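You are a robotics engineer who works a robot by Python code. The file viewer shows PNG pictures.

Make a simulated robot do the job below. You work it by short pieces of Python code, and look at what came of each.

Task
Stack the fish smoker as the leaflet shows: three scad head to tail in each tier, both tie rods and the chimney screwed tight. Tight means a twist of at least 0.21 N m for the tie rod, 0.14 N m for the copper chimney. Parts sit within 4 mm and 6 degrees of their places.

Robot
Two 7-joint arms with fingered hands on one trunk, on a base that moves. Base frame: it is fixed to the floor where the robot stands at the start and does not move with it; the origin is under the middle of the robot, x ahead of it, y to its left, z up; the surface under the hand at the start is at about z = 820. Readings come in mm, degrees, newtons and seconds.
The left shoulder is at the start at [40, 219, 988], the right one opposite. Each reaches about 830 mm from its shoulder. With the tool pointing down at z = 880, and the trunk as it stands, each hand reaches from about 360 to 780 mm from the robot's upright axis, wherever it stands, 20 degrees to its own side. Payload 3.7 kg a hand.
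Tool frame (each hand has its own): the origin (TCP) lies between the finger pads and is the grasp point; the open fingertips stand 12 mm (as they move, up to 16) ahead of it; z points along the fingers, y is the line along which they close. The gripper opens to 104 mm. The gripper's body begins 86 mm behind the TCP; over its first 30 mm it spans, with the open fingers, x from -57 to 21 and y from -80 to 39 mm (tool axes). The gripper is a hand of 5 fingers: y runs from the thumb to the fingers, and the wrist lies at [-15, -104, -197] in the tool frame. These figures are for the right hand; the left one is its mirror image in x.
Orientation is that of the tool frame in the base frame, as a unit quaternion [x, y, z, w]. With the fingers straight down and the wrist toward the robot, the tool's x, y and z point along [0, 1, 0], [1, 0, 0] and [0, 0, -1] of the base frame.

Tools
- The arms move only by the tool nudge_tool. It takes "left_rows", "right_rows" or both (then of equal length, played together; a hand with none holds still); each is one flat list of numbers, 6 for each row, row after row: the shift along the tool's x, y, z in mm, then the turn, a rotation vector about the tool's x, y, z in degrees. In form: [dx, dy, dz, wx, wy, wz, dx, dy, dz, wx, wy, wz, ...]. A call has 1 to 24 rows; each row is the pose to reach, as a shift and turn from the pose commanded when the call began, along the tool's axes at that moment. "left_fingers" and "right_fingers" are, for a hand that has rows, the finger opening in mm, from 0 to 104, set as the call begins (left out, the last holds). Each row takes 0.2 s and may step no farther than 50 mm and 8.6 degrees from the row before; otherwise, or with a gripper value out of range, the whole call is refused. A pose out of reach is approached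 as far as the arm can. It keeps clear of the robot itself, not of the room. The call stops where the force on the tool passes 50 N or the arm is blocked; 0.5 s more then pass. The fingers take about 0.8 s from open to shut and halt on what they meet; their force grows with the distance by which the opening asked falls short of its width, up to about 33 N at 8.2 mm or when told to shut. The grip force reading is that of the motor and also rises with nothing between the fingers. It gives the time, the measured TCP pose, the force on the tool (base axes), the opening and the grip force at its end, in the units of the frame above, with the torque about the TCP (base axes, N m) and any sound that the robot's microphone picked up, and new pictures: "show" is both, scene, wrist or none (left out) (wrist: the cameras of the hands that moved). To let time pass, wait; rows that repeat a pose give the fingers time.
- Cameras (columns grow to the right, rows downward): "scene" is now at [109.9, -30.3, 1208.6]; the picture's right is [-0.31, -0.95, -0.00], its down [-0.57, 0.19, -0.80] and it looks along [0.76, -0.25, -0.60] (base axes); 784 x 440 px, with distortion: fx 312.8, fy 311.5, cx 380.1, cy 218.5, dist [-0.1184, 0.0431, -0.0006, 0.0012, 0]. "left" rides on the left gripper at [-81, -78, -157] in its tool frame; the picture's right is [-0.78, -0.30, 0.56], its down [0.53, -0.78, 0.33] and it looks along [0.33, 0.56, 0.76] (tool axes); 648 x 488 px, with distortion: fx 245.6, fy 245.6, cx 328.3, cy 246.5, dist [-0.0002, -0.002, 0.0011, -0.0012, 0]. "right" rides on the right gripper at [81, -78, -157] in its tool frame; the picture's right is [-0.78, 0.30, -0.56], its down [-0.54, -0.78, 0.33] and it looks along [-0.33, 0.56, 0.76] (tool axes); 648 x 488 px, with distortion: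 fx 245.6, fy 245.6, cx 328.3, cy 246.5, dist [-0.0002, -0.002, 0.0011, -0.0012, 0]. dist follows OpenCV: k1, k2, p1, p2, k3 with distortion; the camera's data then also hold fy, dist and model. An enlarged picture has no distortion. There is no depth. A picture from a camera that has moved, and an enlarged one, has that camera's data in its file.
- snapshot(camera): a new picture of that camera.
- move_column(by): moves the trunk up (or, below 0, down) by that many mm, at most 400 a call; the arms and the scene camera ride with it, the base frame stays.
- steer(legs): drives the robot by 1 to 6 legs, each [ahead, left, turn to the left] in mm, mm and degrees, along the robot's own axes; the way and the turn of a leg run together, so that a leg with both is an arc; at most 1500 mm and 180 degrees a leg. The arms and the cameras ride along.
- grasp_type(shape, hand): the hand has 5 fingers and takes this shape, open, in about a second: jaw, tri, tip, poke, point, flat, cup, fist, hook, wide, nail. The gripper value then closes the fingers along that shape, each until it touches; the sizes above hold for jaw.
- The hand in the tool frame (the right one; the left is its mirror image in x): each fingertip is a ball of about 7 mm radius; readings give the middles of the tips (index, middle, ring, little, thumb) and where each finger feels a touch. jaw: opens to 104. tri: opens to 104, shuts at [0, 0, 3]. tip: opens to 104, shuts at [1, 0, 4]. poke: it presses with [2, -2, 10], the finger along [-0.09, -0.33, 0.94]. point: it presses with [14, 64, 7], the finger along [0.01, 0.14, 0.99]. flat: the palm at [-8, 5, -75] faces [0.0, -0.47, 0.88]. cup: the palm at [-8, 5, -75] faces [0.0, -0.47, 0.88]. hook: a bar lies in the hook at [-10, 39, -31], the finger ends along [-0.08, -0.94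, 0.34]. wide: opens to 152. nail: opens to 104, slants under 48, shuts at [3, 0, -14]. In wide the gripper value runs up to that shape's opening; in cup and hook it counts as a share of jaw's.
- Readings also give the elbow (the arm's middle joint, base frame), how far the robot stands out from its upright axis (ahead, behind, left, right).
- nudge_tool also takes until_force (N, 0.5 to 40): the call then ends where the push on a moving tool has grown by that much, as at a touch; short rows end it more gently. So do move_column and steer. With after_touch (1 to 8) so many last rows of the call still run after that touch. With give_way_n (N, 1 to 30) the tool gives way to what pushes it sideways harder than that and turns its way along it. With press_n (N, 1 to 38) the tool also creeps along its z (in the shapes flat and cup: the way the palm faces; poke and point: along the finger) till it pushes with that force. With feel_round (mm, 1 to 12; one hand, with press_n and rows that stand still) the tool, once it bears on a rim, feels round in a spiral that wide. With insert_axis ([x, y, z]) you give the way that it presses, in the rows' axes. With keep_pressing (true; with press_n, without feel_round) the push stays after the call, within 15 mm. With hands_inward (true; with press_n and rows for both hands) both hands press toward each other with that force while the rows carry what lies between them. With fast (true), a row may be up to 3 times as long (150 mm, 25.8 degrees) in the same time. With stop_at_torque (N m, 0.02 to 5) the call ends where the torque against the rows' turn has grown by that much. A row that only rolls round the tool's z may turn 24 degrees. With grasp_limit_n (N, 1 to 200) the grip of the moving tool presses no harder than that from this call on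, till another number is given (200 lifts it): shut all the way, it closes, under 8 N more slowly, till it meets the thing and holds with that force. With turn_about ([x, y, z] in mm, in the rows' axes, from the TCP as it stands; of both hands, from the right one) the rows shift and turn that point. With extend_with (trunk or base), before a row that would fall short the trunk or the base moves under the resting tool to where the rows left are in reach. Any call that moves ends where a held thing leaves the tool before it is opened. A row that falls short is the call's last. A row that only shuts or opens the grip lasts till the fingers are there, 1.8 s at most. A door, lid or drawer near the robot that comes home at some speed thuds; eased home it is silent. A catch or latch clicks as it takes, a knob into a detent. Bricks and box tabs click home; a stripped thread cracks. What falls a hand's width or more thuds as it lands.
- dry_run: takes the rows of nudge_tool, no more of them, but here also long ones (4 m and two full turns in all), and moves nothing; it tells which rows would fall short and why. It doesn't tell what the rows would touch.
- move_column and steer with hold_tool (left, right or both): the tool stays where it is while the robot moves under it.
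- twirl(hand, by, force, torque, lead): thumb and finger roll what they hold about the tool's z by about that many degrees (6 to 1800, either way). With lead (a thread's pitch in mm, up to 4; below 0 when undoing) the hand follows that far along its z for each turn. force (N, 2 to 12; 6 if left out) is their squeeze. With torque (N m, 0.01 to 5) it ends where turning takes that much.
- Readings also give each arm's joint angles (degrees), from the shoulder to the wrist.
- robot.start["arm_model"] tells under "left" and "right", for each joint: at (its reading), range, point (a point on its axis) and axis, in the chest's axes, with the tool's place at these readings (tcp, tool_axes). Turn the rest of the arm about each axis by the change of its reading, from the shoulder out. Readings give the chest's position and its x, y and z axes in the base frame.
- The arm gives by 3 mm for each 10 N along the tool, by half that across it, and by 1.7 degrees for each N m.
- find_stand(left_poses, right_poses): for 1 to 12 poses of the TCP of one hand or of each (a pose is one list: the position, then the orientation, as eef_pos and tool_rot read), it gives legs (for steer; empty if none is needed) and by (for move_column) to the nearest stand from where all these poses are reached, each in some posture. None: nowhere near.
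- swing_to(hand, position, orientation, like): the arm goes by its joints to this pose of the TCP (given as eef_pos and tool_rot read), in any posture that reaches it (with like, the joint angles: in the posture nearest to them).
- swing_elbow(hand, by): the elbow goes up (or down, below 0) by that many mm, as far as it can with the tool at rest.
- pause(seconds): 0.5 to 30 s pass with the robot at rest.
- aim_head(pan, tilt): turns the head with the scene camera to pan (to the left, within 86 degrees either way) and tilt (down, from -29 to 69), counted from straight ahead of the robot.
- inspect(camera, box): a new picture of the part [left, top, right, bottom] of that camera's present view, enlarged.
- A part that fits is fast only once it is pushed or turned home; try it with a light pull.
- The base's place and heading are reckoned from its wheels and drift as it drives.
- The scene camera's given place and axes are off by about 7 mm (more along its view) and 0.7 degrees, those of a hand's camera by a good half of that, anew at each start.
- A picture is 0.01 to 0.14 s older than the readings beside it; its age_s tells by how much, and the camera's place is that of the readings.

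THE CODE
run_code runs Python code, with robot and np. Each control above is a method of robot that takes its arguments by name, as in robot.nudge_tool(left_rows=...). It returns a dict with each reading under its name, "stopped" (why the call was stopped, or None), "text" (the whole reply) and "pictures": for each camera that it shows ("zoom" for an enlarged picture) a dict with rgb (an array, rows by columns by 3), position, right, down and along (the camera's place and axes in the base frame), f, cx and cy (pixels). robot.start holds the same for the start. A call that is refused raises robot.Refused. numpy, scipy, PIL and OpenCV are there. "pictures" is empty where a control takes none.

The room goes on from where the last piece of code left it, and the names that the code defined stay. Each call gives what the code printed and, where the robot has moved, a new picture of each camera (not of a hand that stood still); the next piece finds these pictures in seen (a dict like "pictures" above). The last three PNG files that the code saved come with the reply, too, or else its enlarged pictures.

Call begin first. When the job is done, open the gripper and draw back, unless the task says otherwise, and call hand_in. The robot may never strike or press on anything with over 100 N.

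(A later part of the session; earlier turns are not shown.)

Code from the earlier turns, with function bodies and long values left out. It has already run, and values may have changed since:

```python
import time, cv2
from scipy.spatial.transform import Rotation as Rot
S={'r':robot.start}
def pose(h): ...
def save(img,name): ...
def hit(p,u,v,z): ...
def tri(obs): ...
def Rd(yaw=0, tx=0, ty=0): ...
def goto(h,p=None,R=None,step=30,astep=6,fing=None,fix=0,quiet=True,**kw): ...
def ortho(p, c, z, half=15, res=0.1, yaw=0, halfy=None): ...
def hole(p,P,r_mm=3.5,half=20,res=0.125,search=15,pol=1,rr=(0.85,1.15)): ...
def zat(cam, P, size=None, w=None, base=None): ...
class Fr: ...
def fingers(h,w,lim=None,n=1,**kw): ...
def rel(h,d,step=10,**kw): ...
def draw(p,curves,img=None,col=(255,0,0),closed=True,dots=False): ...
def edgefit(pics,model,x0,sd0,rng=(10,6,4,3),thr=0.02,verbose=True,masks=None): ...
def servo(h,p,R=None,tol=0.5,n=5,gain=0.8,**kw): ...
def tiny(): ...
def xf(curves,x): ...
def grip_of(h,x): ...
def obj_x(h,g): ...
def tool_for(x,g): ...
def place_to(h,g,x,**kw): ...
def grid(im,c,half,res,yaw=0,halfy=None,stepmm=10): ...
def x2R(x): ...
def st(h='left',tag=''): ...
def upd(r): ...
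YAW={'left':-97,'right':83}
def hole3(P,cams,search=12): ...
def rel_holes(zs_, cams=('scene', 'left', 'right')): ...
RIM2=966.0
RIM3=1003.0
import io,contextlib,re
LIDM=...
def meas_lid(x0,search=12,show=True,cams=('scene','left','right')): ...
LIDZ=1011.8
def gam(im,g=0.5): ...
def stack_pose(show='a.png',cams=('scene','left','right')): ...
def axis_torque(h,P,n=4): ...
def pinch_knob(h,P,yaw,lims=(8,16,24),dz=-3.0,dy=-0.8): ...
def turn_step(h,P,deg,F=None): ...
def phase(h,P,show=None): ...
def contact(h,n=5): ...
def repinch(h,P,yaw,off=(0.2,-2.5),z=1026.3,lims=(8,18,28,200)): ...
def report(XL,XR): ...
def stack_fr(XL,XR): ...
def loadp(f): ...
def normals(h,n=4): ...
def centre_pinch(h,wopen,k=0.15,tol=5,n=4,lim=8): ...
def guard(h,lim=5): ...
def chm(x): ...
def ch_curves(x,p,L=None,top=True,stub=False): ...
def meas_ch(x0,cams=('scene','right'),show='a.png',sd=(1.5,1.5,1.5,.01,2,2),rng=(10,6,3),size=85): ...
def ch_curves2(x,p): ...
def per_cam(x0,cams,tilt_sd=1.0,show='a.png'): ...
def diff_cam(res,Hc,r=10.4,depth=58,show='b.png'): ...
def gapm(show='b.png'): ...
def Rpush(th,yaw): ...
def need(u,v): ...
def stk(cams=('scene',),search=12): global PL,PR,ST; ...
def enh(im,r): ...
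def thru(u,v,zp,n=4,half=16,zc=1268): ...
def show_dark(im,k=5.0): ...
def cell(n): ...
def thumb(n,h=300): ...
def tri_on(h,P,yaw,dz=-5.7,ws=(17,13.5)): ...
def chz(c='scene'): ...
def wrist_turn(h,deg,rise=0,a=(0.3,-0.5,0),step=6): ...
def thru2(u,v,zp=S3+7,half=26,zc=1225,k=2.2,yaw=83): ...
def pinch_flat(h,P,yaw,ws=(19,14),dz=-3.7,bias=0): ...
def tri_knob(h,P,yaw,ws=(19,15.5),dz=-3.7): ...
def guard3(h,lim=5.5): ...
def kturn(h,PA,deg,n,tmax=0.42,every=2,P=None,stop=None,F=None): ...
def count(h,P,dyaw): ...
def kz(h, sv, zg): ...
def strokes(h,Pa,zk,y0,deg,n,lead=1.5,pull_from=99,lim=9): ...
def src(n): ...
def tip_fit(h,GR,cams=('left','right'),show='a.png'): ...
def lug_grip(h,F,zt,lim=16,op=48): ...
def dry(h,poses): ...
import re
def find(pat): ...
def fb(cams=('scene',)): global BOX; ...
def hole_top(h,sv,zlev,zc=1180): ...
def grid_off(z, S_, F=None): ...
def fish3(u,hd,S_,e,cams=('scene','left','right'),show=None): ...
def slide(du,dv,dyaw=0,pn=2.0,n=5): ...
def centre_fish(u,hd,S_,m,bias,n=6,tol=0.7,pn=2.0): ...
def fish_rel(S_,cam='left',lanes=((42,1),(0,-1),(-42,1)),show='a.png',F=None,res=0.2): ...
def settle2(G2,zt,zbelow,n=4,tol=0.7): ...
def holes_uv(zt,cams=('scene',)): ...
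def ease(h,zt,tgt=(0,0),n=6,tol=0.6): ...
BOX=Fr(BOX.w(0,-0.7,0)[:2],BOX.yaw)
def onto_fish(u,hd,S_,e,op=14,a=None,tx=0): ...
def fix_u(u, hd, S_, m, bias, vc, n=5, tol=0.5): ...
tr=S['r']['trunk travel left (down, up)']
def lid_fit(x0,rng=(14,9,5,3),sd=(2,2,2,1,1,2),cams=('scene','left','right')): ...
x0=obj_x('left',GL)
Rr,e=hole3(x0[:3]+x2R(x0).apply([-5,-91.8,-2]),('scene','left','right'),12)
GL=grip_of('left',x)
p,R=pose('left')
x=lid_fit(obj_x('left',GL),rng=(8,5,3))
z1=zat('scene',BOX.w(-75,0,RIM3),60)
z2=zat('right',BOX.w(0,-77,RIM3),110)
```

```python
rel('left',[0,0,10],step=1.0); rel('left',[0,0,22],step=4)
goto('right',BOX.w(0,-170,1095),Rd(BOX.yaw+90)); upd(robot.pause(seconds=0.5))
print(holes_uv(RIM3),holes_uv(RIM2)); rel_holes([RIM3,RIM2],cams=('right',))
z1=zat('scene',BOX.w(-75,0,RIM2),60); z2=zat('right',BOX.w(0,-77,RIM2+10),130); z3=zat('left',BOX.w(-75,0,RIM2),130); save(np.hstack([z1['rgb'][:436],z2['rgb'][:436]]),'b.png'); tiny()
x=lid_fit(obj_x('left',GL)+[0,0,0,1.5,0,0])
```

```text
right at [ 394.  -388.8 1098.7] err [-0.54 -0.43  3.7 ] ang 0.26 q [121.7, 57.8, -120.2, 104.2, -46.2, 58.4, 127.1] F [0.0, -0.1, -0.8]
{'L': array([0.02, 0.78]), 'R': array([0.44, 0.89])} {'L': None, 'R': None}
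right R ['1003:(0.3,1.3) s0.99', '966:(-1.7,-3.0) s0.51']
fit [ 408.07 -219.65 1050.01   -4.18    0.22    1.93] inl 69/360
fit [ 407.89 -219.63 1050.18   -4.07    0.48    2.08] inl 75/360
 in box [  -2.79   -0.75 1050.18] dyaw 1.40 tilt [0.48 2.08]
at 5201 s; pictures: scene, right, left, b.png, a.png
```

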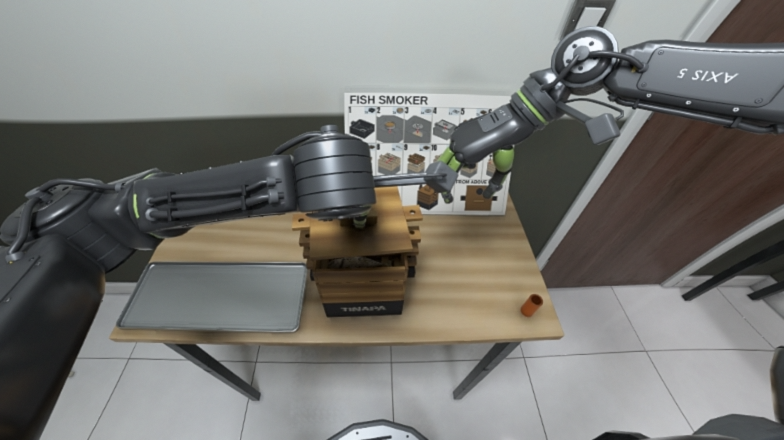

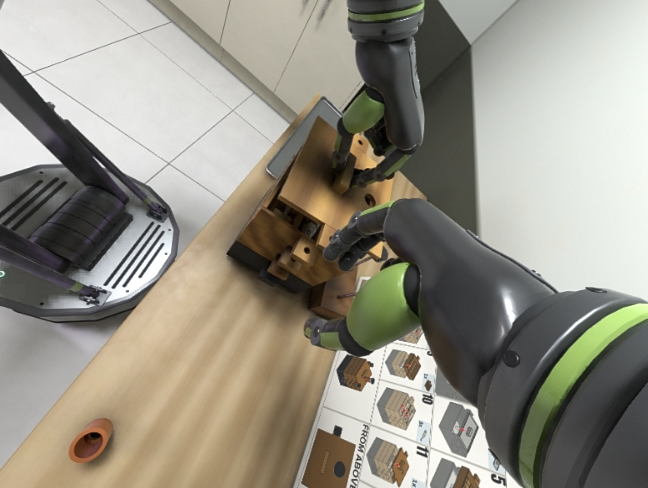

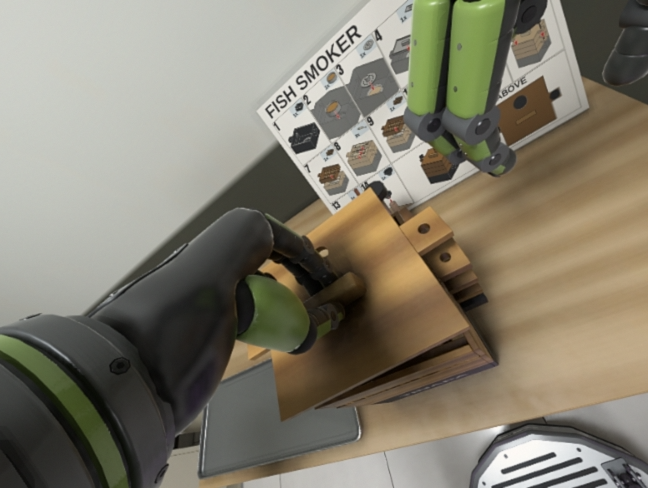

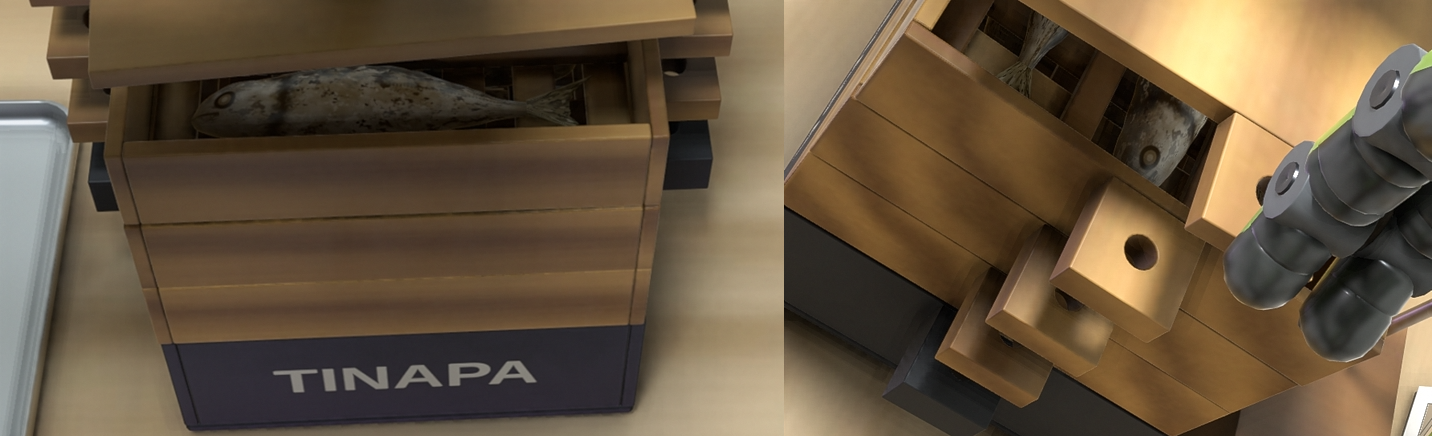

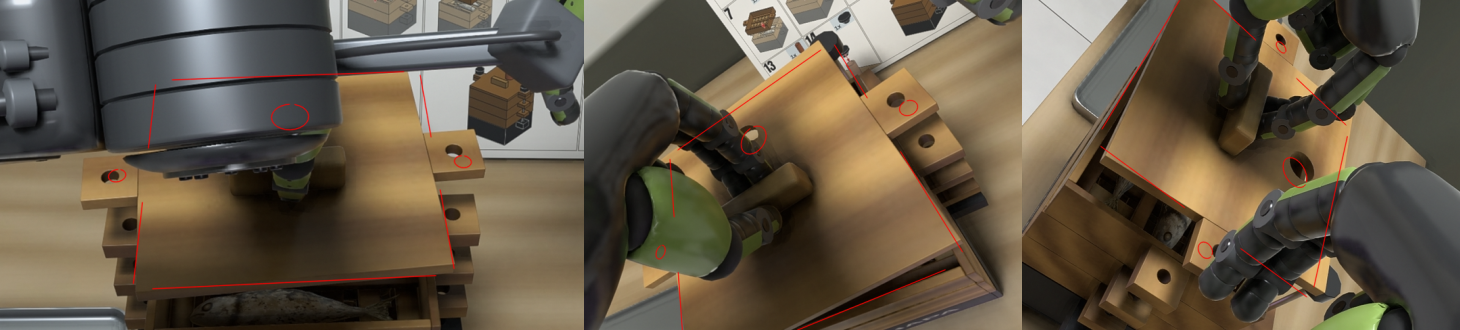

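```python
x0=obj_x('left',GL); print(x0); st()
L,eL=hole3(x0[:3]+x2R(x0).apply([-4,95,0]),('scene','right'),12); Rr,eR=hole3(x0[:3]+x2R(x0).apply([10,-88,0]),('scene','left'),12); print(BOX.l(L),eL,BOX.l(Rr),eR)
d=L-Rr; x1=np.r_[(L+Rr)/2,np.degrees(np.arctan2(d[1],d[0]))-90,np.degrees(np.arcsin(d[2]/np.linalg.norm(d))),2]
x=lid_fit(x1,rng=(14,9,5,3),sd=(1,1,1,1,1,3))
p,R=pose('left'); z2=zat('right',p,50); z3=zat('left',p,60); save(gam(np.hstack([z2['rgb'],z3['rgb']]),.7),'b.png'); print(grip_of('left',x)[0],GL[0])
```

```text
[ 409.96 -221.43 1049.92   -5.58   -0.61    0.68]
 t=5201.4 p [397.0, -220.3, 1065.9] w 8.1 gf 22.7 F [-0.35, 0.17, -1.51] tips [[-6.7, 11.9, 4.0], [9.0, 10.4, 3.2], [0.2, -11.1, 2.8]] touch [[-6.6, 6.6, 4.7], [8.9, 6.5, 2.7], [-0.2, -8.4, 2.1]] 
[  -8.22   93.81 1053.27] [0.01, 0.01] [   6.64  -89.43 1050.74] None
fit [ 410.21 -216.83 1051.96   -0.7     1.02    0.55] inl 163/360
fit [ 410.25 -216.8  1051.89   -0.67    1.06    0.52] inl 165/360
 in box [  -0.72    2.29 1051.89] dyaw 4.80 tilt [1.06 0.52]
[ 4.49 11.65 15.1 ] [-0.12 11.45 17.13]
at 5201 s; pictures: a.png, b.png
```

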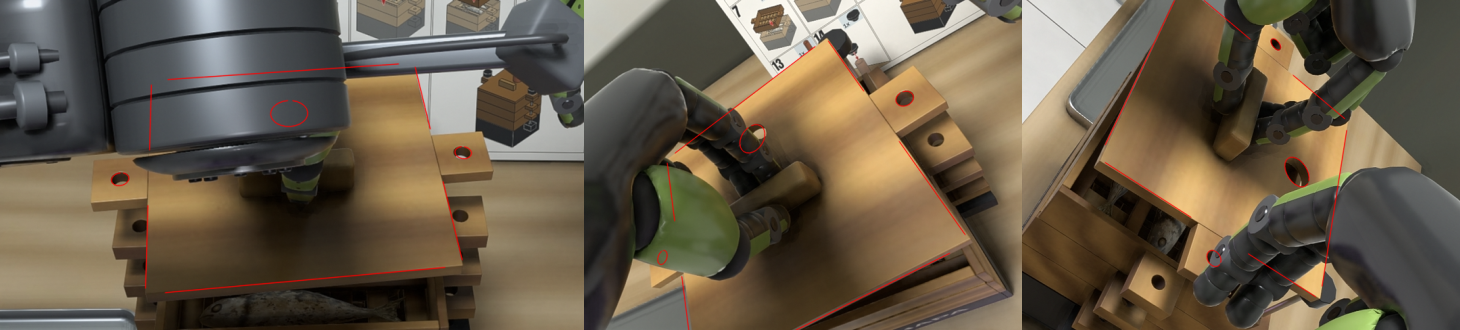

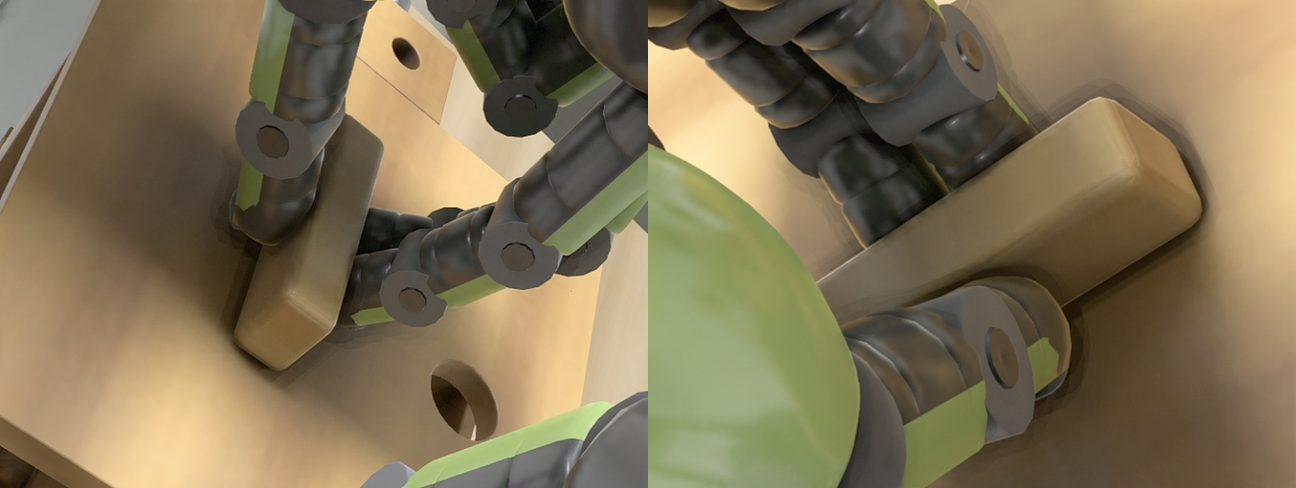

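```python
goto('right',BOX.w(30,-200,1100),Rd(BOX.yaw+90))
upd(robot.nudge_tool(left_rows=[0.]*6*3,grasp_limit_n=12)); st()
def lid_now(x0,search=8):
    x0=np.array(x0,float); R=x2R(x0)
    L,eL=hole3(x0[:3]+R.apply([0,91.8,0]),('scene','right'),search); Rr,eR=hole3(x0[:3]+R.apply([0,-91.8,0]),('scene','left','right'),search)
    if L is not None and Rr is not None and eL and eR:
        d=L-Rr; x0=np.r_[(L+Rr)/2,np.degrees(np.arctan2(d[1],d[0]))-90,np.degrees(np.arcsin(d[2]/np.linalg.norm(d))),x0[5]]
    with contextlib.redirect_stdout(io.StringIO()): x=lid_fit(x0,rng=(10,6,3),sd=(1.5,1.5,1.5,1,1,2))
    print('lid',BOX.l(x[:3]),'dyaw %.2f'%(x[3]-BOX.yaw),'tilt',x[4:6],'holes',None if L is None else BOX.l(L),None if Rr is None else BOX.l(Rr)); return x
upd(robot.pause(seconds=1)); x=lid_now(x); upd(robot.pause(seconds=3)); x=lid_now(x); st(); GL=grip_of('left',x)
place_to('left',GL,[*BOX.w(0,0.5,LIDZ+24),BOX.yaw,0,0],step=3,astep=0.8); upd(robot.pause(seconds=0.5)); x=lid_now(obj_x('left',GL)); GL=grip_of('left',x)
```

```text
t=5203.2 p [397.7, -218.5, 1065.0] w 8.0 gf 12.2 F [0.25, -0.07, -1.54] tips [[-9.4, 8.3, 4.5], [8.9, 10.6, 3.6], [2.4, -13.2, 3.3]] touch [[-9.2, 5.2, 3.5], [7.6, 6.9, 2.6], [1.3, -9.2, 2.8]] 
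lid [  -1.69    1.94 1050.38] dyaw 4.87 tilt [1.54 1.25] holes None None
lid [  -1.41   -0.58 1053.27] dyaw 1.66 tilt [0.24 0.2 ] holes [  -4.98   90.25 1052.84] [   1.65  -92.14 1052.74]
 t=5207.2 p [397.7, -218.4, 1065.0] w 8.8 gf 11.9 F [0.14, 0.0, -1.62] tips [[-10.3, 9.4, 3.6], [7.6, 10.8, 2.9], [-1.2, -13.9, 3.4]] touch [[-9.3, 6.0, 4.1], [7.7, 6.0, 3.2], [-1.0, -7.5, 3.1]] 
lid [   1.72    2.86 1033.39] dyaw -0.40 tilt [-1.35 -0.32] holes [   1.44   86.49 1036.09] [   0.57  -89.93 1036.6 ]
at 5210 s; pictures: scene, right, left, a.png
```

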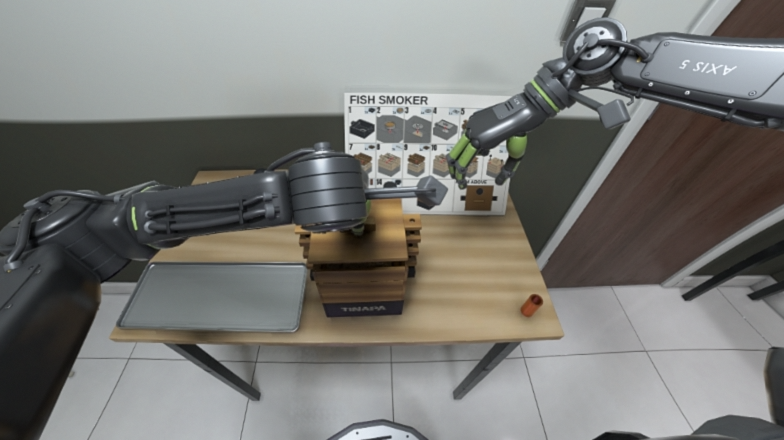

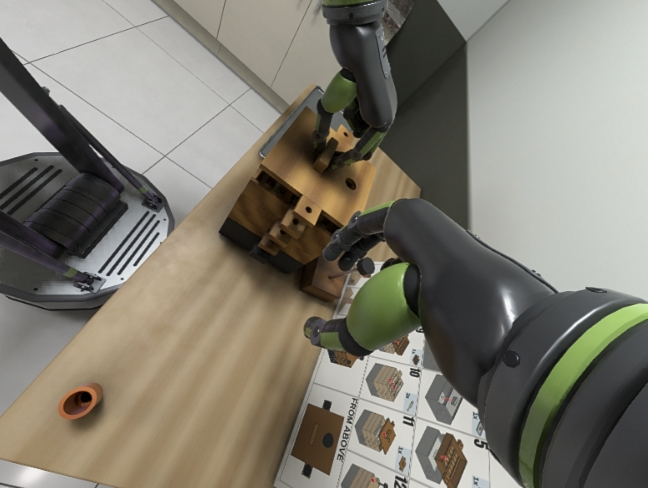

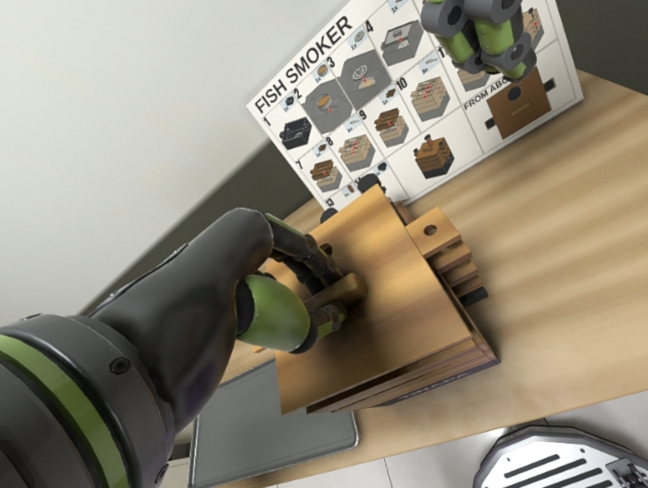

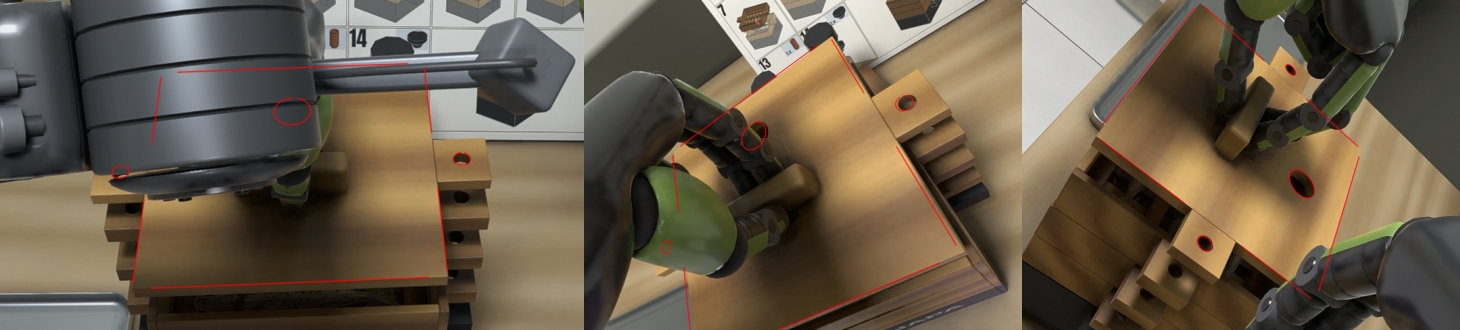

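```python
def inhand():
    xx=obj_x('left',GL); P=xx[:3]+x2R(xx).apply([0,-91.8,0]); z=zat('left',P,60); X,r_,s,v,uv=hole(z,P,4.5,half=16,search=9,rr=(.93,1.07)); p,R=pose('left'); return np.round(R.inv().apply(X-p),1),round(float(s),2)
for k in range(5):
    print(inhand(),S['r']['left_gripper_width'],S['r']['left_finger_force'],[S['r']['left_fingertips'][i][:2] for i in (0,1,4)]); upd(robot.pause(seconds=1.5))
x=lid_now(obj_x('left',GL))
```

```text
(array([-91.6,  10. ,  15.2]), 0.99) 8.8 12.4 [[-10.3, 9.4], [7.6, 10.8], [-1.2, -13.9]]
(array([-91.5,  10. ,  15.2]), 0.99) 8.8 11.9 [[-10.3, 9.4], [7.6, 10.8], [-1.2, -13.9]]
(array([-91.5,   8.7,  15.1]), 0.99) 8.7 11.8 [[-10.3, 9.4], [7.6, 10.8], [0.0, -12.9]]
(array([-91.5,   8.7,  15.1]), 0.99) 8.7 11.8 [[-10.3, 9.4], [7.6, 10.8], [0.0, -12.9]]
(array([-91.5,   8.7,  15.1]), 0.99) 8.7 11.9 [[-10.3, 9.4], [7.6, 10.8], [0.0, -12.9]]
lid [   1.96    3.06 1033.11] dyaw -1.34 tilt [-1.67 -0.04] holes [   4.31   93.53 1031.33] [  -0.83  -89.9  1036.98]
at 5217 s; pictures: scene, a.png
```

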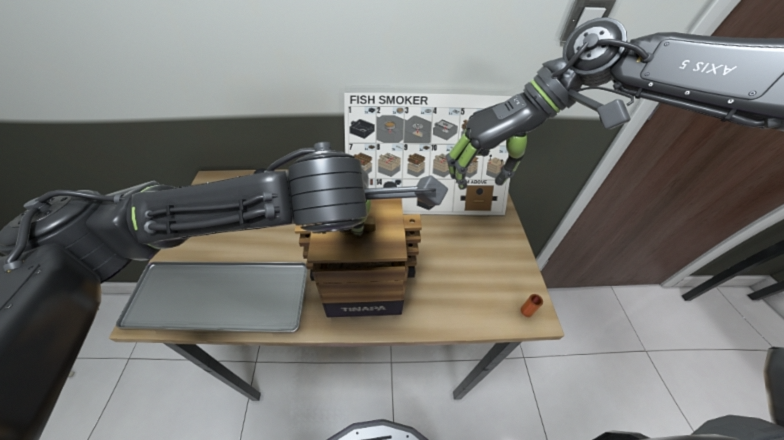

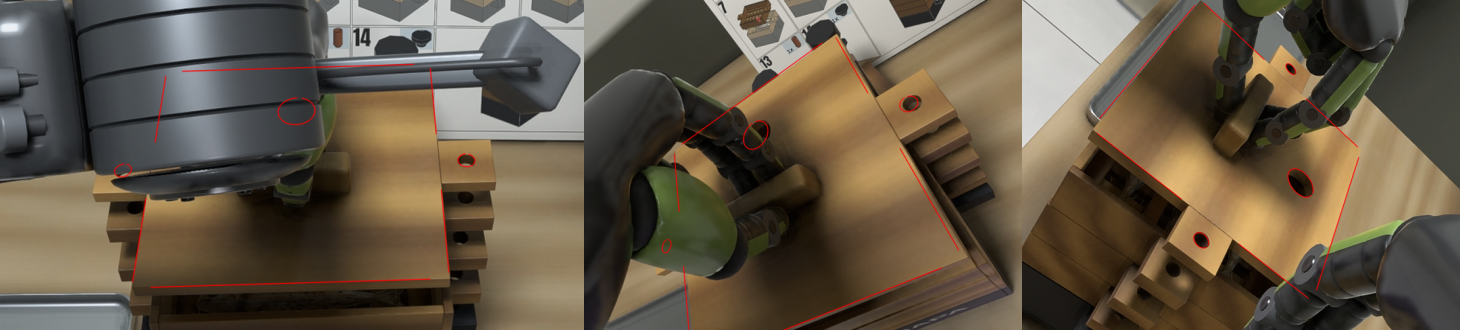

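```python
T3R=BOX.w(0.4,-91.8+0.7,RIM3); CB={}
def cam_bias(c,P=T3R):
    z=zat(c,P,45); X,r_,s,v,uv=hole(z,P,4.5,half=14,search=5,rr=(.93,1.07)); print(c,'bias',BOX.R.inv().apply(P-X),'%.2f'%s); return (P-X) if s>0.8 else None
def lid_fit2(x0,cams=('scene','right','left'),rng=(10,6,3),sd=(1.5,1.5,1.5,1,1,2)):
    x0=np.array(x0,float); zs=[]
    for c in cams:
        z=dict(zat(c,x0[:3]+(0 if c=='scene' else x2R(x0).apply([0,-25,0])),172 if c=='scene' else 190))
        if CB.get(c) is not None: z['position']=np.array(z['position'])+CB[c]
        zs.append(z)
    with contextlib.redirect_stdout(io.StringIO()) as b:
        x=edgefit(zs,lambda x:xf(LIDM,x),x0,sd,rng=rng); x=edgefit(zs,lambda x:xf(LIDM,x),x,sd,rng=(5,3))
    print('lid',BOX.l(x[:3]),'dyaw %.2f'%(x[3]-BOX.yaw),'tilt',x[4:6],re.findall(r'inl (\d+/\d+)',b.getvalue())[-1])
    save(np.hstack([cv2.resize(draw(z,xf(LIDM,x),closed=False),None,fx=400/z['rgb'].shape[0],fy=400/z['rgb'].shape[0],interpolation=cv2.INTER_AREA) for z in zs]),'a.png'); return x
for c in ('scene','right','left'): CB[c]=cam_bias(c)
x=lid_fit2(x,cams=('scene','right'))
```

```text
scene bias [-0.05 -0.12  0.  ] 0.97
right bias [-0.97 -0.59  0.  ] 0.92
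left bias [ 2.71 -3.5   0.  ] 0.42
lid [   1.44    2.87 1032.99] dyaw -1.25 tilt [-1.63  0.2 ] 157/240
at 5217 s; pictures: a.png
```

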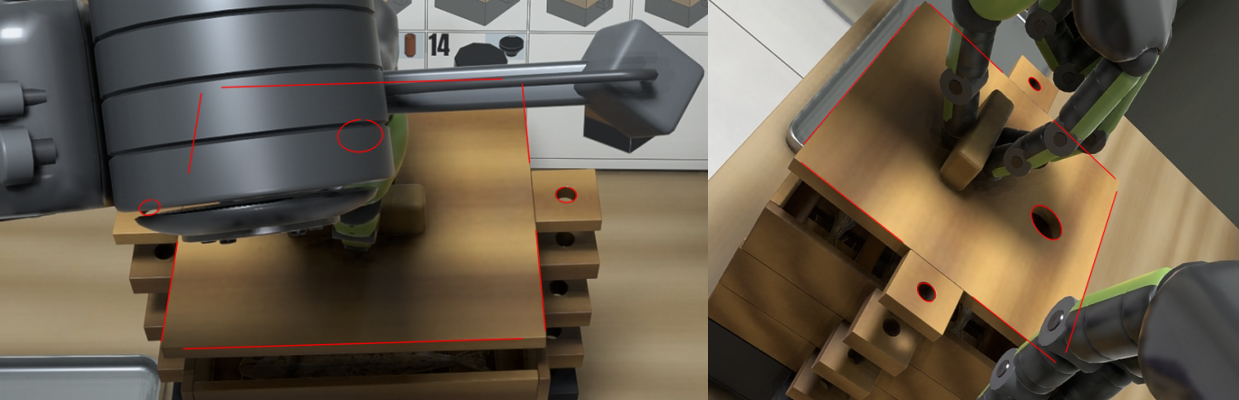

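```python
TGL=BOX.w(0.25,0.6,0)
for k in range(7):
    GL=grip_of('left',x); zt=LIDZ+(12 if k==0 else 7.5)
    place_to('left',GL,[TGL[0],TGL[1],zt,BOX.yaw+0.1,0,0],step=1.5,astep=0.6,until_force=2.5); upd(robot.pause(seconds=0.5))
    x=lid_fit2(obj_x('left',GL),cams=('scene','right')); e=x[:2]-TGL[:2]
    if k>0 and np.linalg.norm(e)<0.9 and abs(x[3]-BOX.yaw-0.1)<0.4: break
else: raise RuntimeError('not aligned')
GL=grip_of('left',x); r=rel('left',[-e[0]*.6,-e[1]*.6,-(x[2]-1010.5)],step=0.8,until_force=2.5); upd(robot.pause(seconds=0.5)); st()
x=lid_fit2(obj_x('left',GL),cams=('scene','right'))
z1=zat('scene',BOX.w(-75,0,RIM3),60); z2=zat('right',BOX.w(0,-77,RIM3),110); save(np.hstack([z1['rgb'][:436],z2['rgb'][:436]]),'b.png')
```

```text
lid [   0.45   -0.05 1023.59] dyaw -0.26 tilt [-0.26 -0.25] 156/240
lid [   0.63   -0.33 1019.25] dyaw 0.22 tilt [0.27 0.02] 152/240
lid [  -0.      1.46 1018.62] dyaw 0.24 tilt [-0.15  0.15] 148/240
STOP stopped in row 9 (left hand): the force on the tool changed by as much as was asked; the commanded pose now lies on the row's line, as far along as the tool got
 t=5225.6 p [397.3, -218.7, 1030.2] w 9.6 gf 12.1 F [0.28, -0.51, -0.53] tips [[-7.8, 11.4, 4.3], [8.4, 11.4, 2.4], [0.0, -12.7, 3.0]] touch [[-8.2, 7.2, 4.2], [7.9, 6.4, 3.3], [-0.8, -8.1, 3.3]] 
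lid [   0.56   -0.54 1013.61] dyaw 0.68 tilt [-1.36 -0.27] 49/240
at 5226 s; pictures: scene, left, a.png, b.png
```

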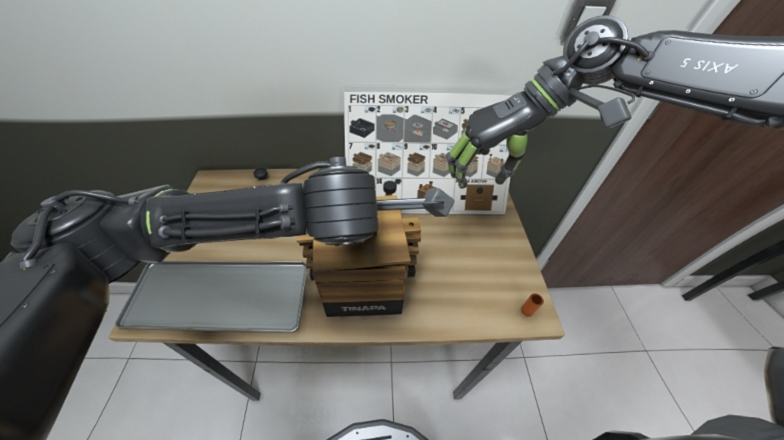

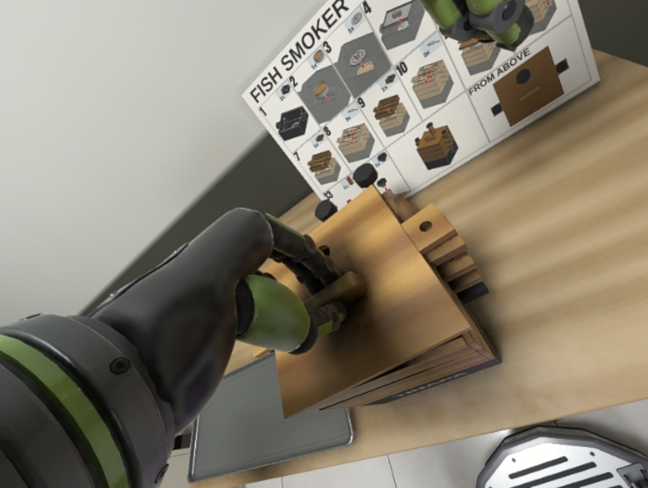

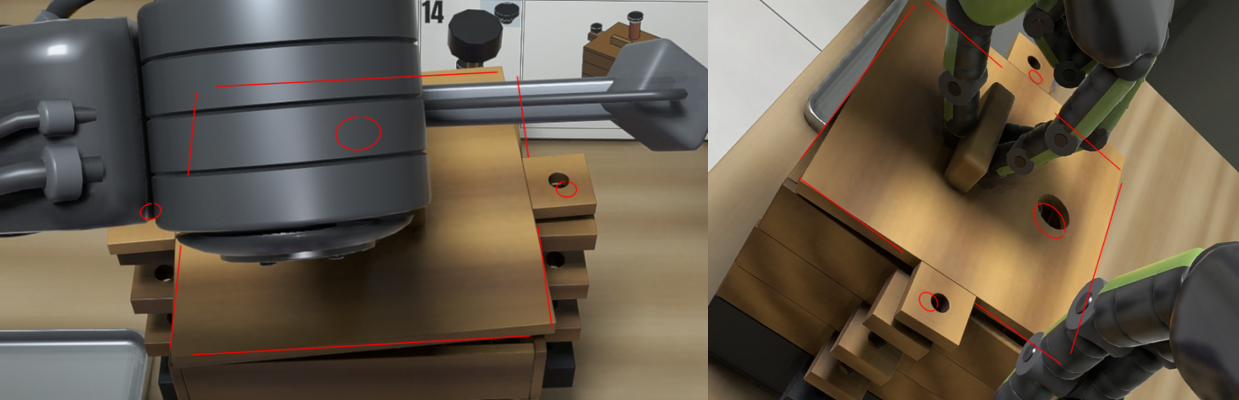

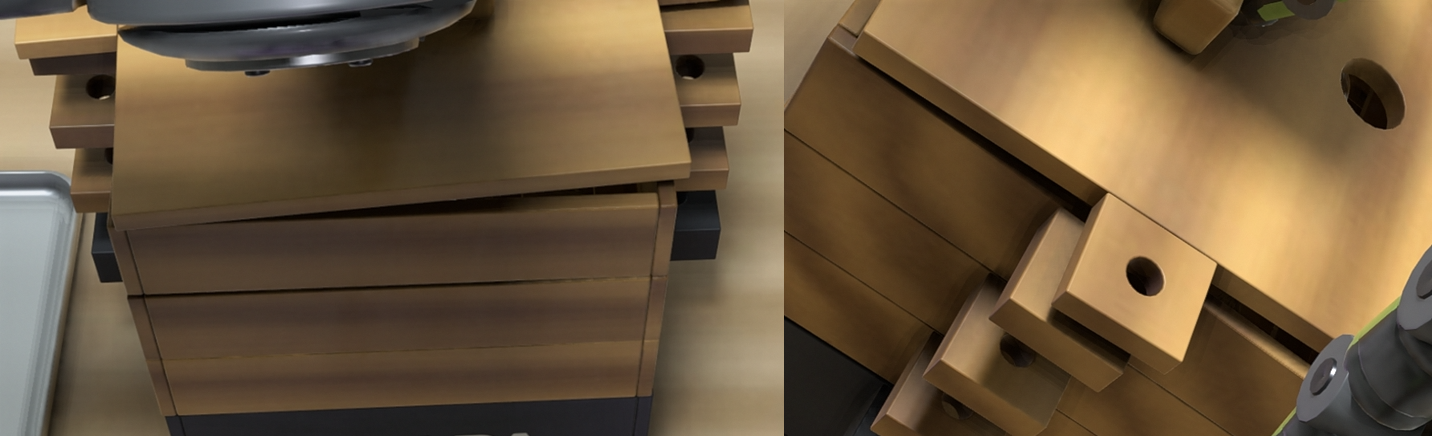

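```python
rel('left',[0,0,-0.8],step=0.4); upd(robot.nudge_tool(left_rows=[0.]*6*2,left_fingers=18,grasp_limit_n=200)); fingers('left',36)
rel('left',[0,0,25],step=5,until_force=3); rel('left',[0,0,40],step=12); goto('left',BOX.w(20,170,1105),Rd(-75)); YAW['left']=-75; upd(robot.pause(seconds=0.5))
x0=np.r_[BOX.w(0,0,1015),BOX.yaw+4,0,0]
L,eL=hole3(x0[:3]+x2R(x0).apply([0,91.8,0]),('scene','left'),8); Rr,eR=hole3(x0[:3]+x2R(x0).apply([0,-91.8,0]),('scene','right'),8); print(BOX.l(L),eL,BOX.l(Rr),eR)
d=L-Rr; x=lid_fit2(np.r_[(L+Rr)/2,np.degrees(np.arctan2(d[1],d[0]))-90,np.degrees(np.arcsin(d[2]/np.linalg.norm(d))),0]); print(holes_uv(RIM2))
```

```text
left w 35.4 gf 0.1 F [-0.6, -0.4, -0.2] p [396.6, -219.3, 1031.9] tips [[-8.7, 25.2, 4.3], [8.0, 25.3, 4.3], [25.0, -6.6, -55.4], [35.5, -7.9, -62.7], [-0.8, -26.2, 2.8]] [] None
[  -5.65   94.39 1016.55] [0.17, 0.17] [   6.55  -88.34 1016.05] [0.3, 0.3]
lid [   0.44    2.96 1015.92] dyaw 3.56 tilt [0.13 0.13] 265/360
{'L': array([-0.69,  1.06]), 'R': array([-0.03,  0.78])}
at 5237 s; pictures: scene, left, a.png
```

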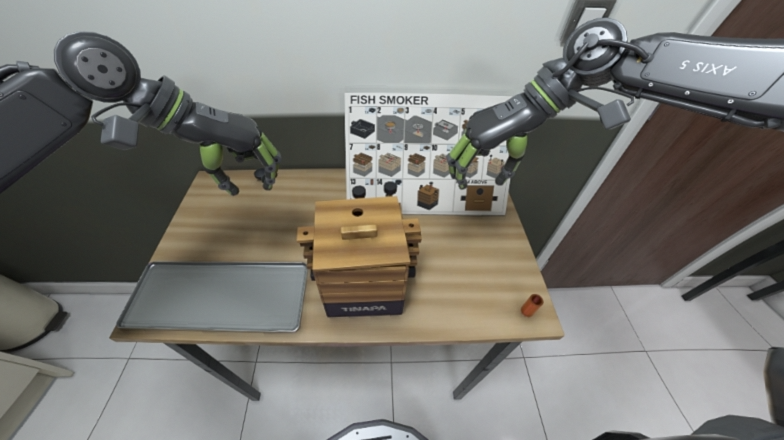

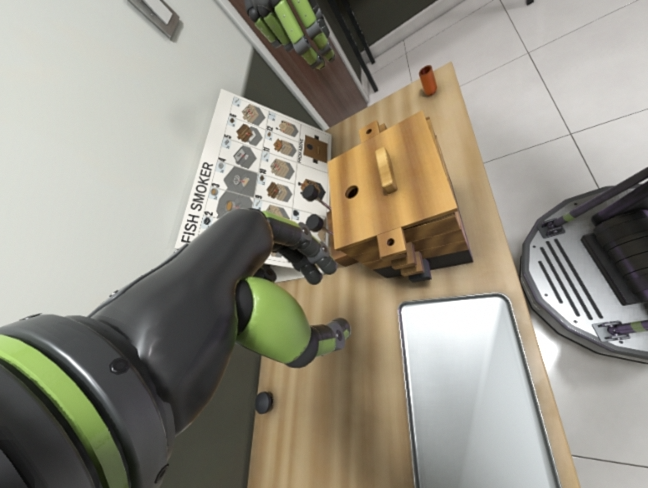

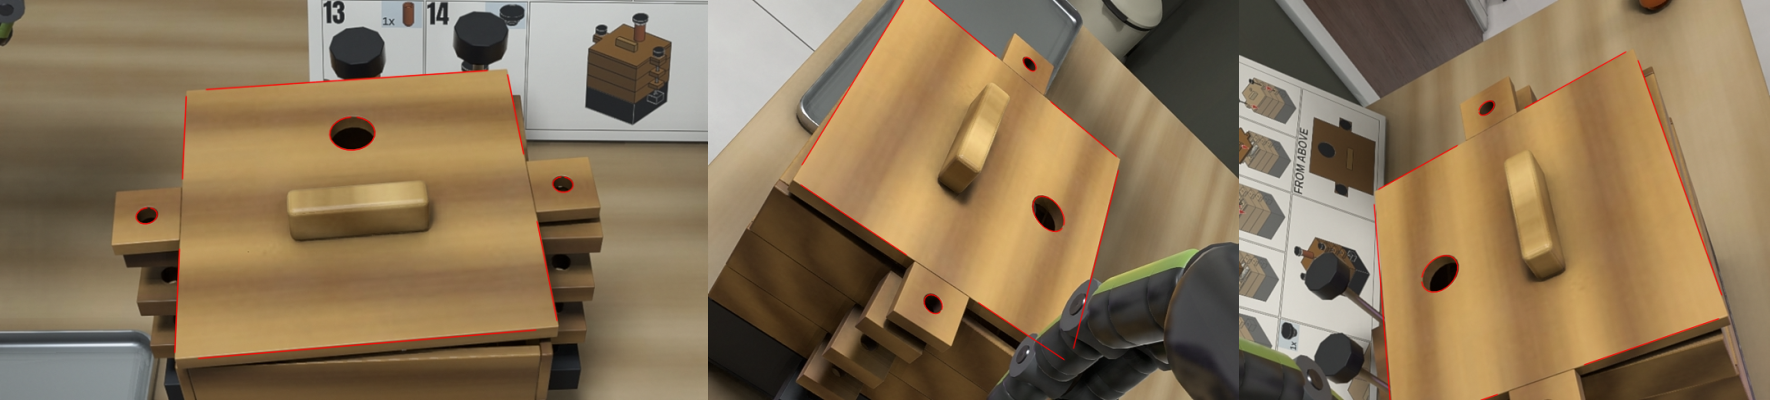

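```python
XLID=x.copy(); LF=Fr(x[:2],x[3]); R=Rd(LF.yaw-90)
z=zat('scene',LF.w(-14,0,1030),70); save(grid(ortho(z,LF.w(-14,0,0),x[2]+18.5,20,0.12,LF.yaw,40)[0],None,20,0.12,halfy=40),'b.png')
goto('left',LF.w(-13.9,0,1095),R,fing=80); YAW['left']=LF.yaw-90
goto('left',LF.w(-13.9,0,1062),R,step=6,until_force=3)
servo('left',LF.w(-13.9,0,1052),R,tol=0.8,n=4,until_force=3)
r=goto('left',LF.w(-13.9,0,1032.5),R,step=2.5,until_force=2.5); assert not r['stopped']
servo('left',LF.w(-13.9,0,1031.5),R,tol=0.7,n=5,until_force=2.5)
upd(robot.nudge_tool(left_rows=[0.]*6*4,left_fingers=0,grasp_limit_n=4)); ok,F=guard3('left')
x=lid_fit2(XLID); z=zat('left',LF.w(-14,0,1030),80); save(z['rgb'],'c.png')
```

```text
left servo n=3 err [ 0.62 -1.82 -0.5 ] ang 0.48
left servo n=4 err [-0.18 -0.02  0.3 ] ang 0.14
  F tool [ 0.9 -0.6  0.5] Tz 0.02 [ 397.9 -216.2 1031.8] w 56.4 gf 3.8 [[-8.8, 34.8], [8.0, 33.5], [0.2, -36.6]] [True, True, True]
lid [   1.01    4.64 1015.75] dyaw 2.77 tilt [-0.65  0.02] 151/360
at 5251 s; pictures: scene, left, b.png, a.png, c.png
```

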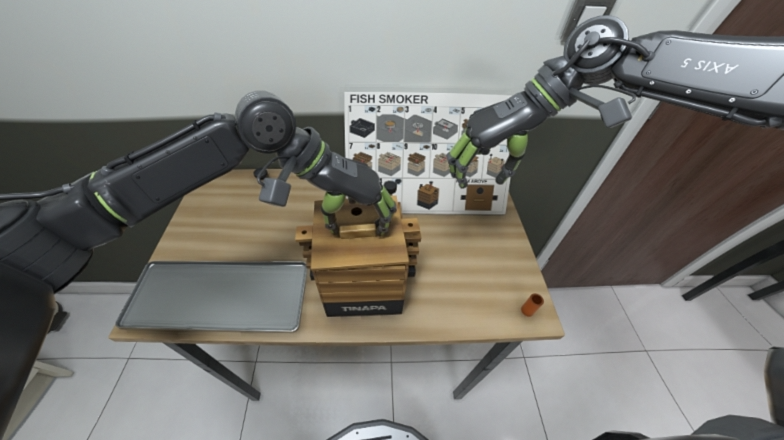

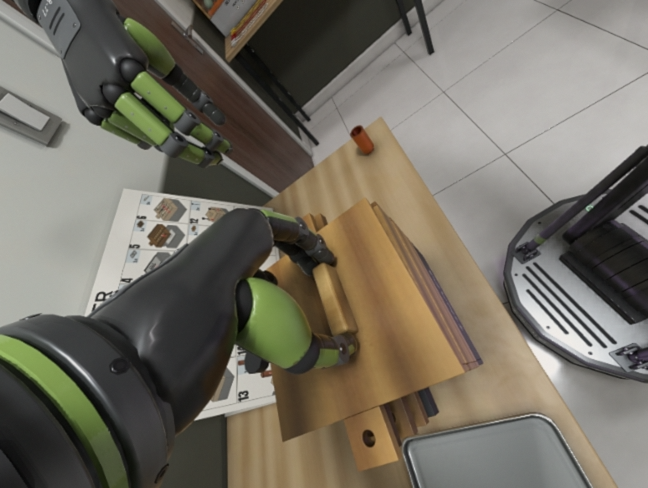

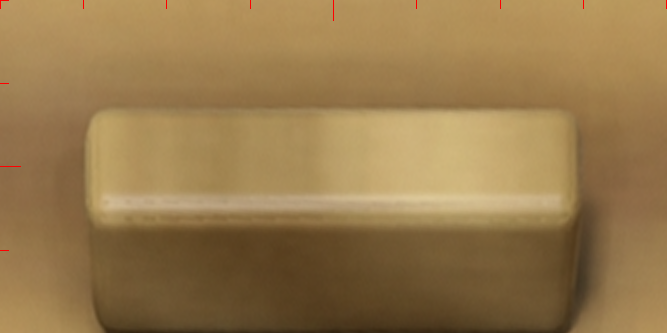

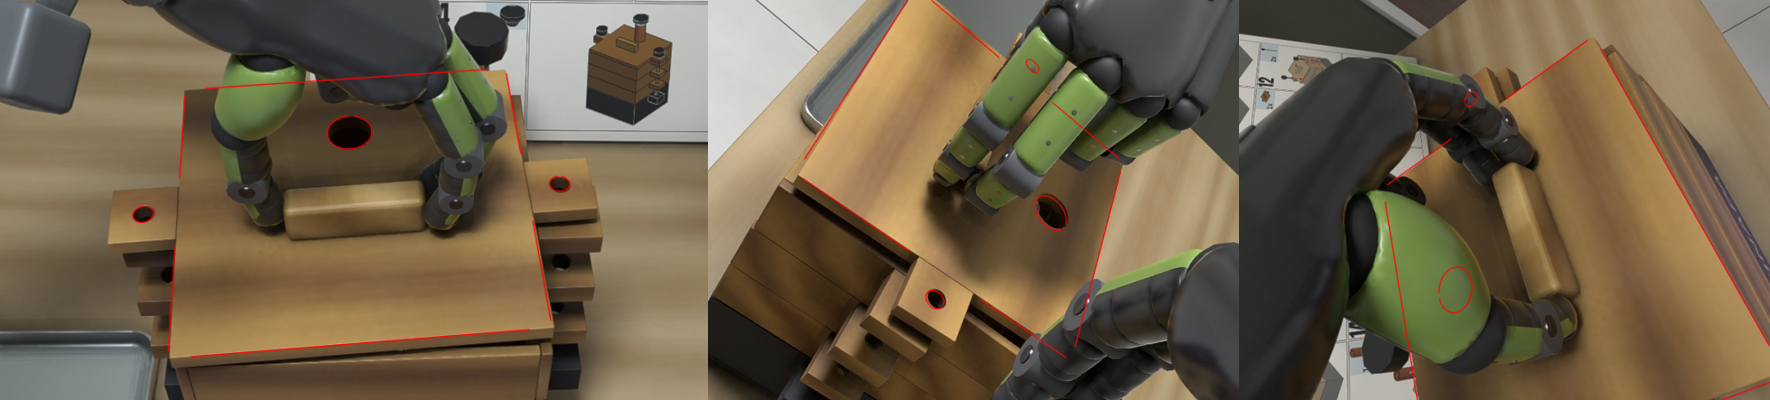

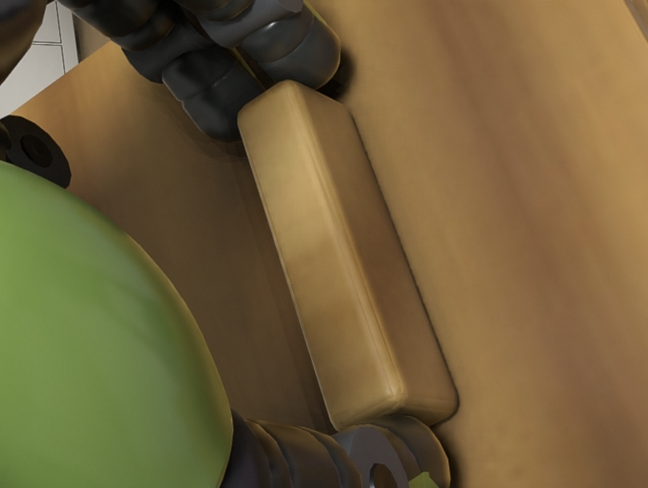

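```python
upd(robot.nudge_tool(left_rows=[0.]*6*3,left_fingers=52.5,grasp_limit_n=200)); ok,F=guard3('left')
def lid_holes(x0):
    x0=np.array(x0,float); R=x2R(x0); out=[]
    for sv,cams in ((1,('scene','left')),(-1,('scene','right'))):
        P=x0[:3]+R.apply([0,sv*91.8,0]); obs=[]
        for c in cams:
            z=dict(zat(c,P,45))
            if CB.get(c) is not None: z['position']=np.array(z['position'])+CB[c]
            X,r_,s,v,uv=hole(z,P,4.5,half=14,search=6,rr=(.9,1.1))
            if s>0.8: obs.append((z,*uv))
        out.append(tri(obs)[0] if len(obs)>1 else hit(*obs[0],P[2]))
    L,Rr=out; d=L-Rr; x=np.r_[(L+Rr)/2,np.degrees(np.arctan2(d[1],d[0]))-90,np.degrees(np.arcsin(d[2]/np.linalg.norm(d))),0]
    print('L',BOX.l(L)-[0,91.8,0],'R',BOX.l(Rr)+[0,91.8,0],'yaw %.2f'%(x[3]-BOX.yaw),'F',S['r'].get('left_mean force',S['r']['left_wrist_force'])); return x
x=lid_holes(x)
for k in range(10):
    e=np.r_[TGL[:2]-x[:2],0]; ey=BOX.yaw+0.1-x[3]
    if np.linalg.norm(e)<0.6 and abs(ey)<0.3: break
    GL=grip_of('left',x); g=min(0.8,1.5/max(np.linalg.norm(e),1e-3)); xt=x+np.r_[e*g,np.clip(ey*0.8,-1.2,1.2),0,0]
    p,R=tool_for(xt,GL); p[2]=1031.9; goto('left',p,R,step=0.5,astep=0.4); upd(robot.pause(seconds=0.5)); x=lid_holes(xt)
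    if np.linalg.norm(S['r']['left_mean force'])>4: break
x=lid_fit2(x); print(holes_uv(RIM2))
```

```text
F tool [0.3 0.7 0.2] Tz -0.04 [ 398.1 -216.1 1031.8] w 53.5 gf 3.7 [[-10.5, 35.4], [9.3, 31.3], [0.2, -34.8]] [True, True, True]
Traceback (most recent call last):
  File "code425", line 14, in <module>
    x=lid_holes(x)
  File "code425", line 11, in lid_holes
    out.append(tri(obs)[0] if len(obs)>1 else hit(*obs[0],P[2]))
                                                   ~~~^^^
IndexError: list index out of range
at 5254 s; pictures: scene, left, 9319_zoom.png, 9321_zoom.png, 9323_zoom.png
```

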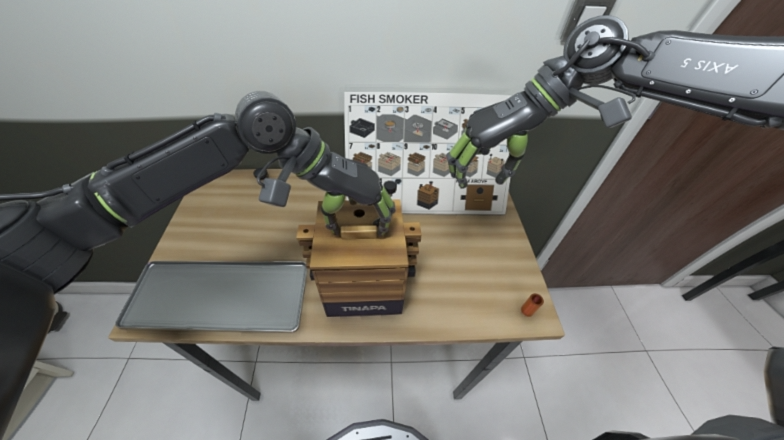

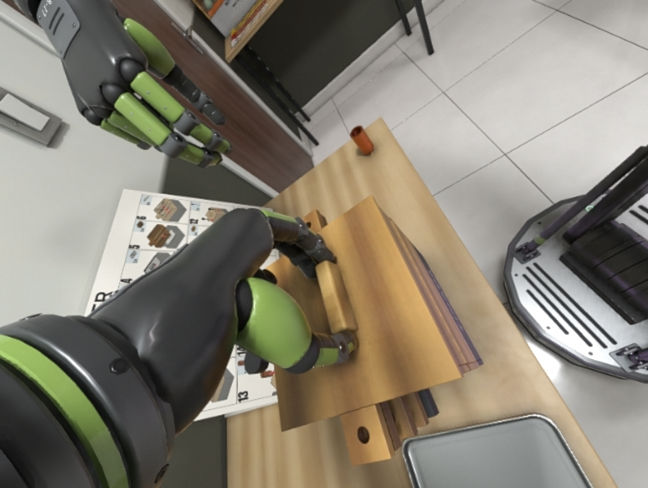

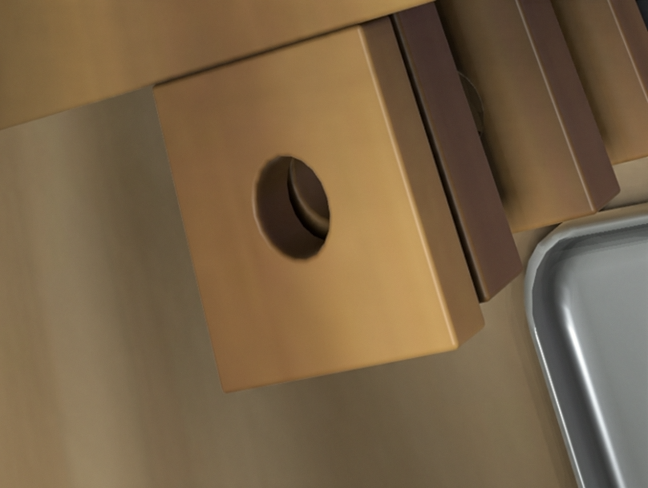

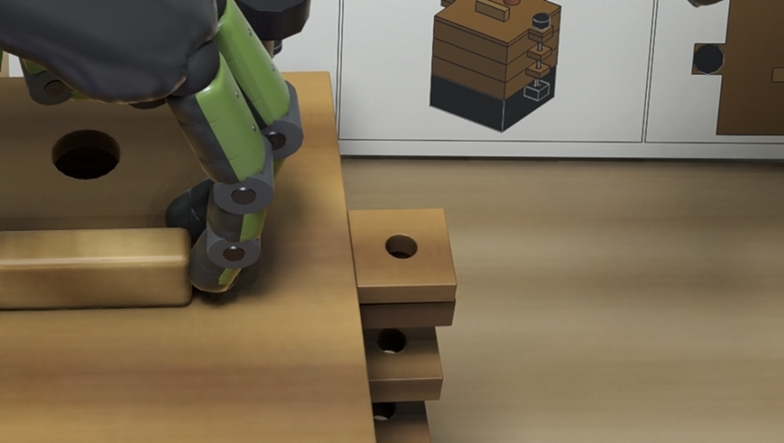

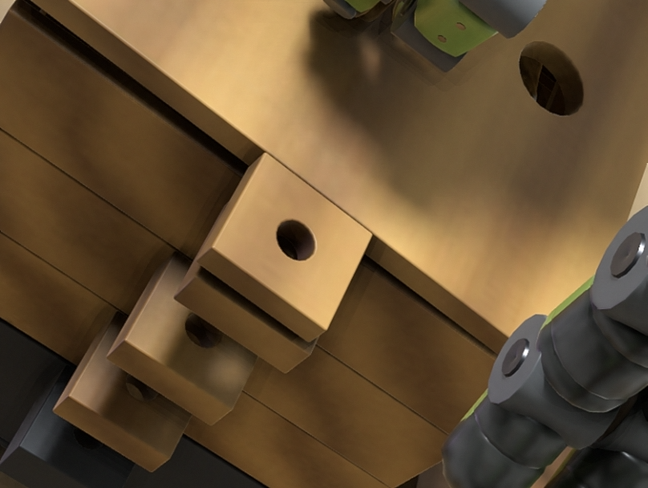

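```python
x=lid_holes(np.r_[BOX.w(1,2,1014),BOX.yaw,0,0]); x[5]=1; x=lid_fit2(x,sd=(1,1,1,.6,.6,2)); print(holes_uv(RIM2)); st()
```

```text
L [  -2.03    0.8  1016.51] R [  -1.35    2.08 1014.29] yaw 0.22 F [-0.23, -0.88, 0.05]
lid [  -0.65    1.64 1013.89] dyaw -0.20 tilt [0.46 2.01] 157/360
{'L': None, 'R': array([-0.18,  0.67])}
 t=5253.5 p [398.1, -216.1, 1031.8] w 53.5 gf 3.7 F [-0.23, -0.88, 0.05] tips [[-10.5, 35.4, 3.3], [9.3, 31.3, 4.1], [0.2, -34.8, 2.8]] touch [[-9.0, 31.1, 3.7], [2.2, 31.3, 3.4], [0.3, -29.2, 3.1]]
at 5254 s; pictures: a.png
```

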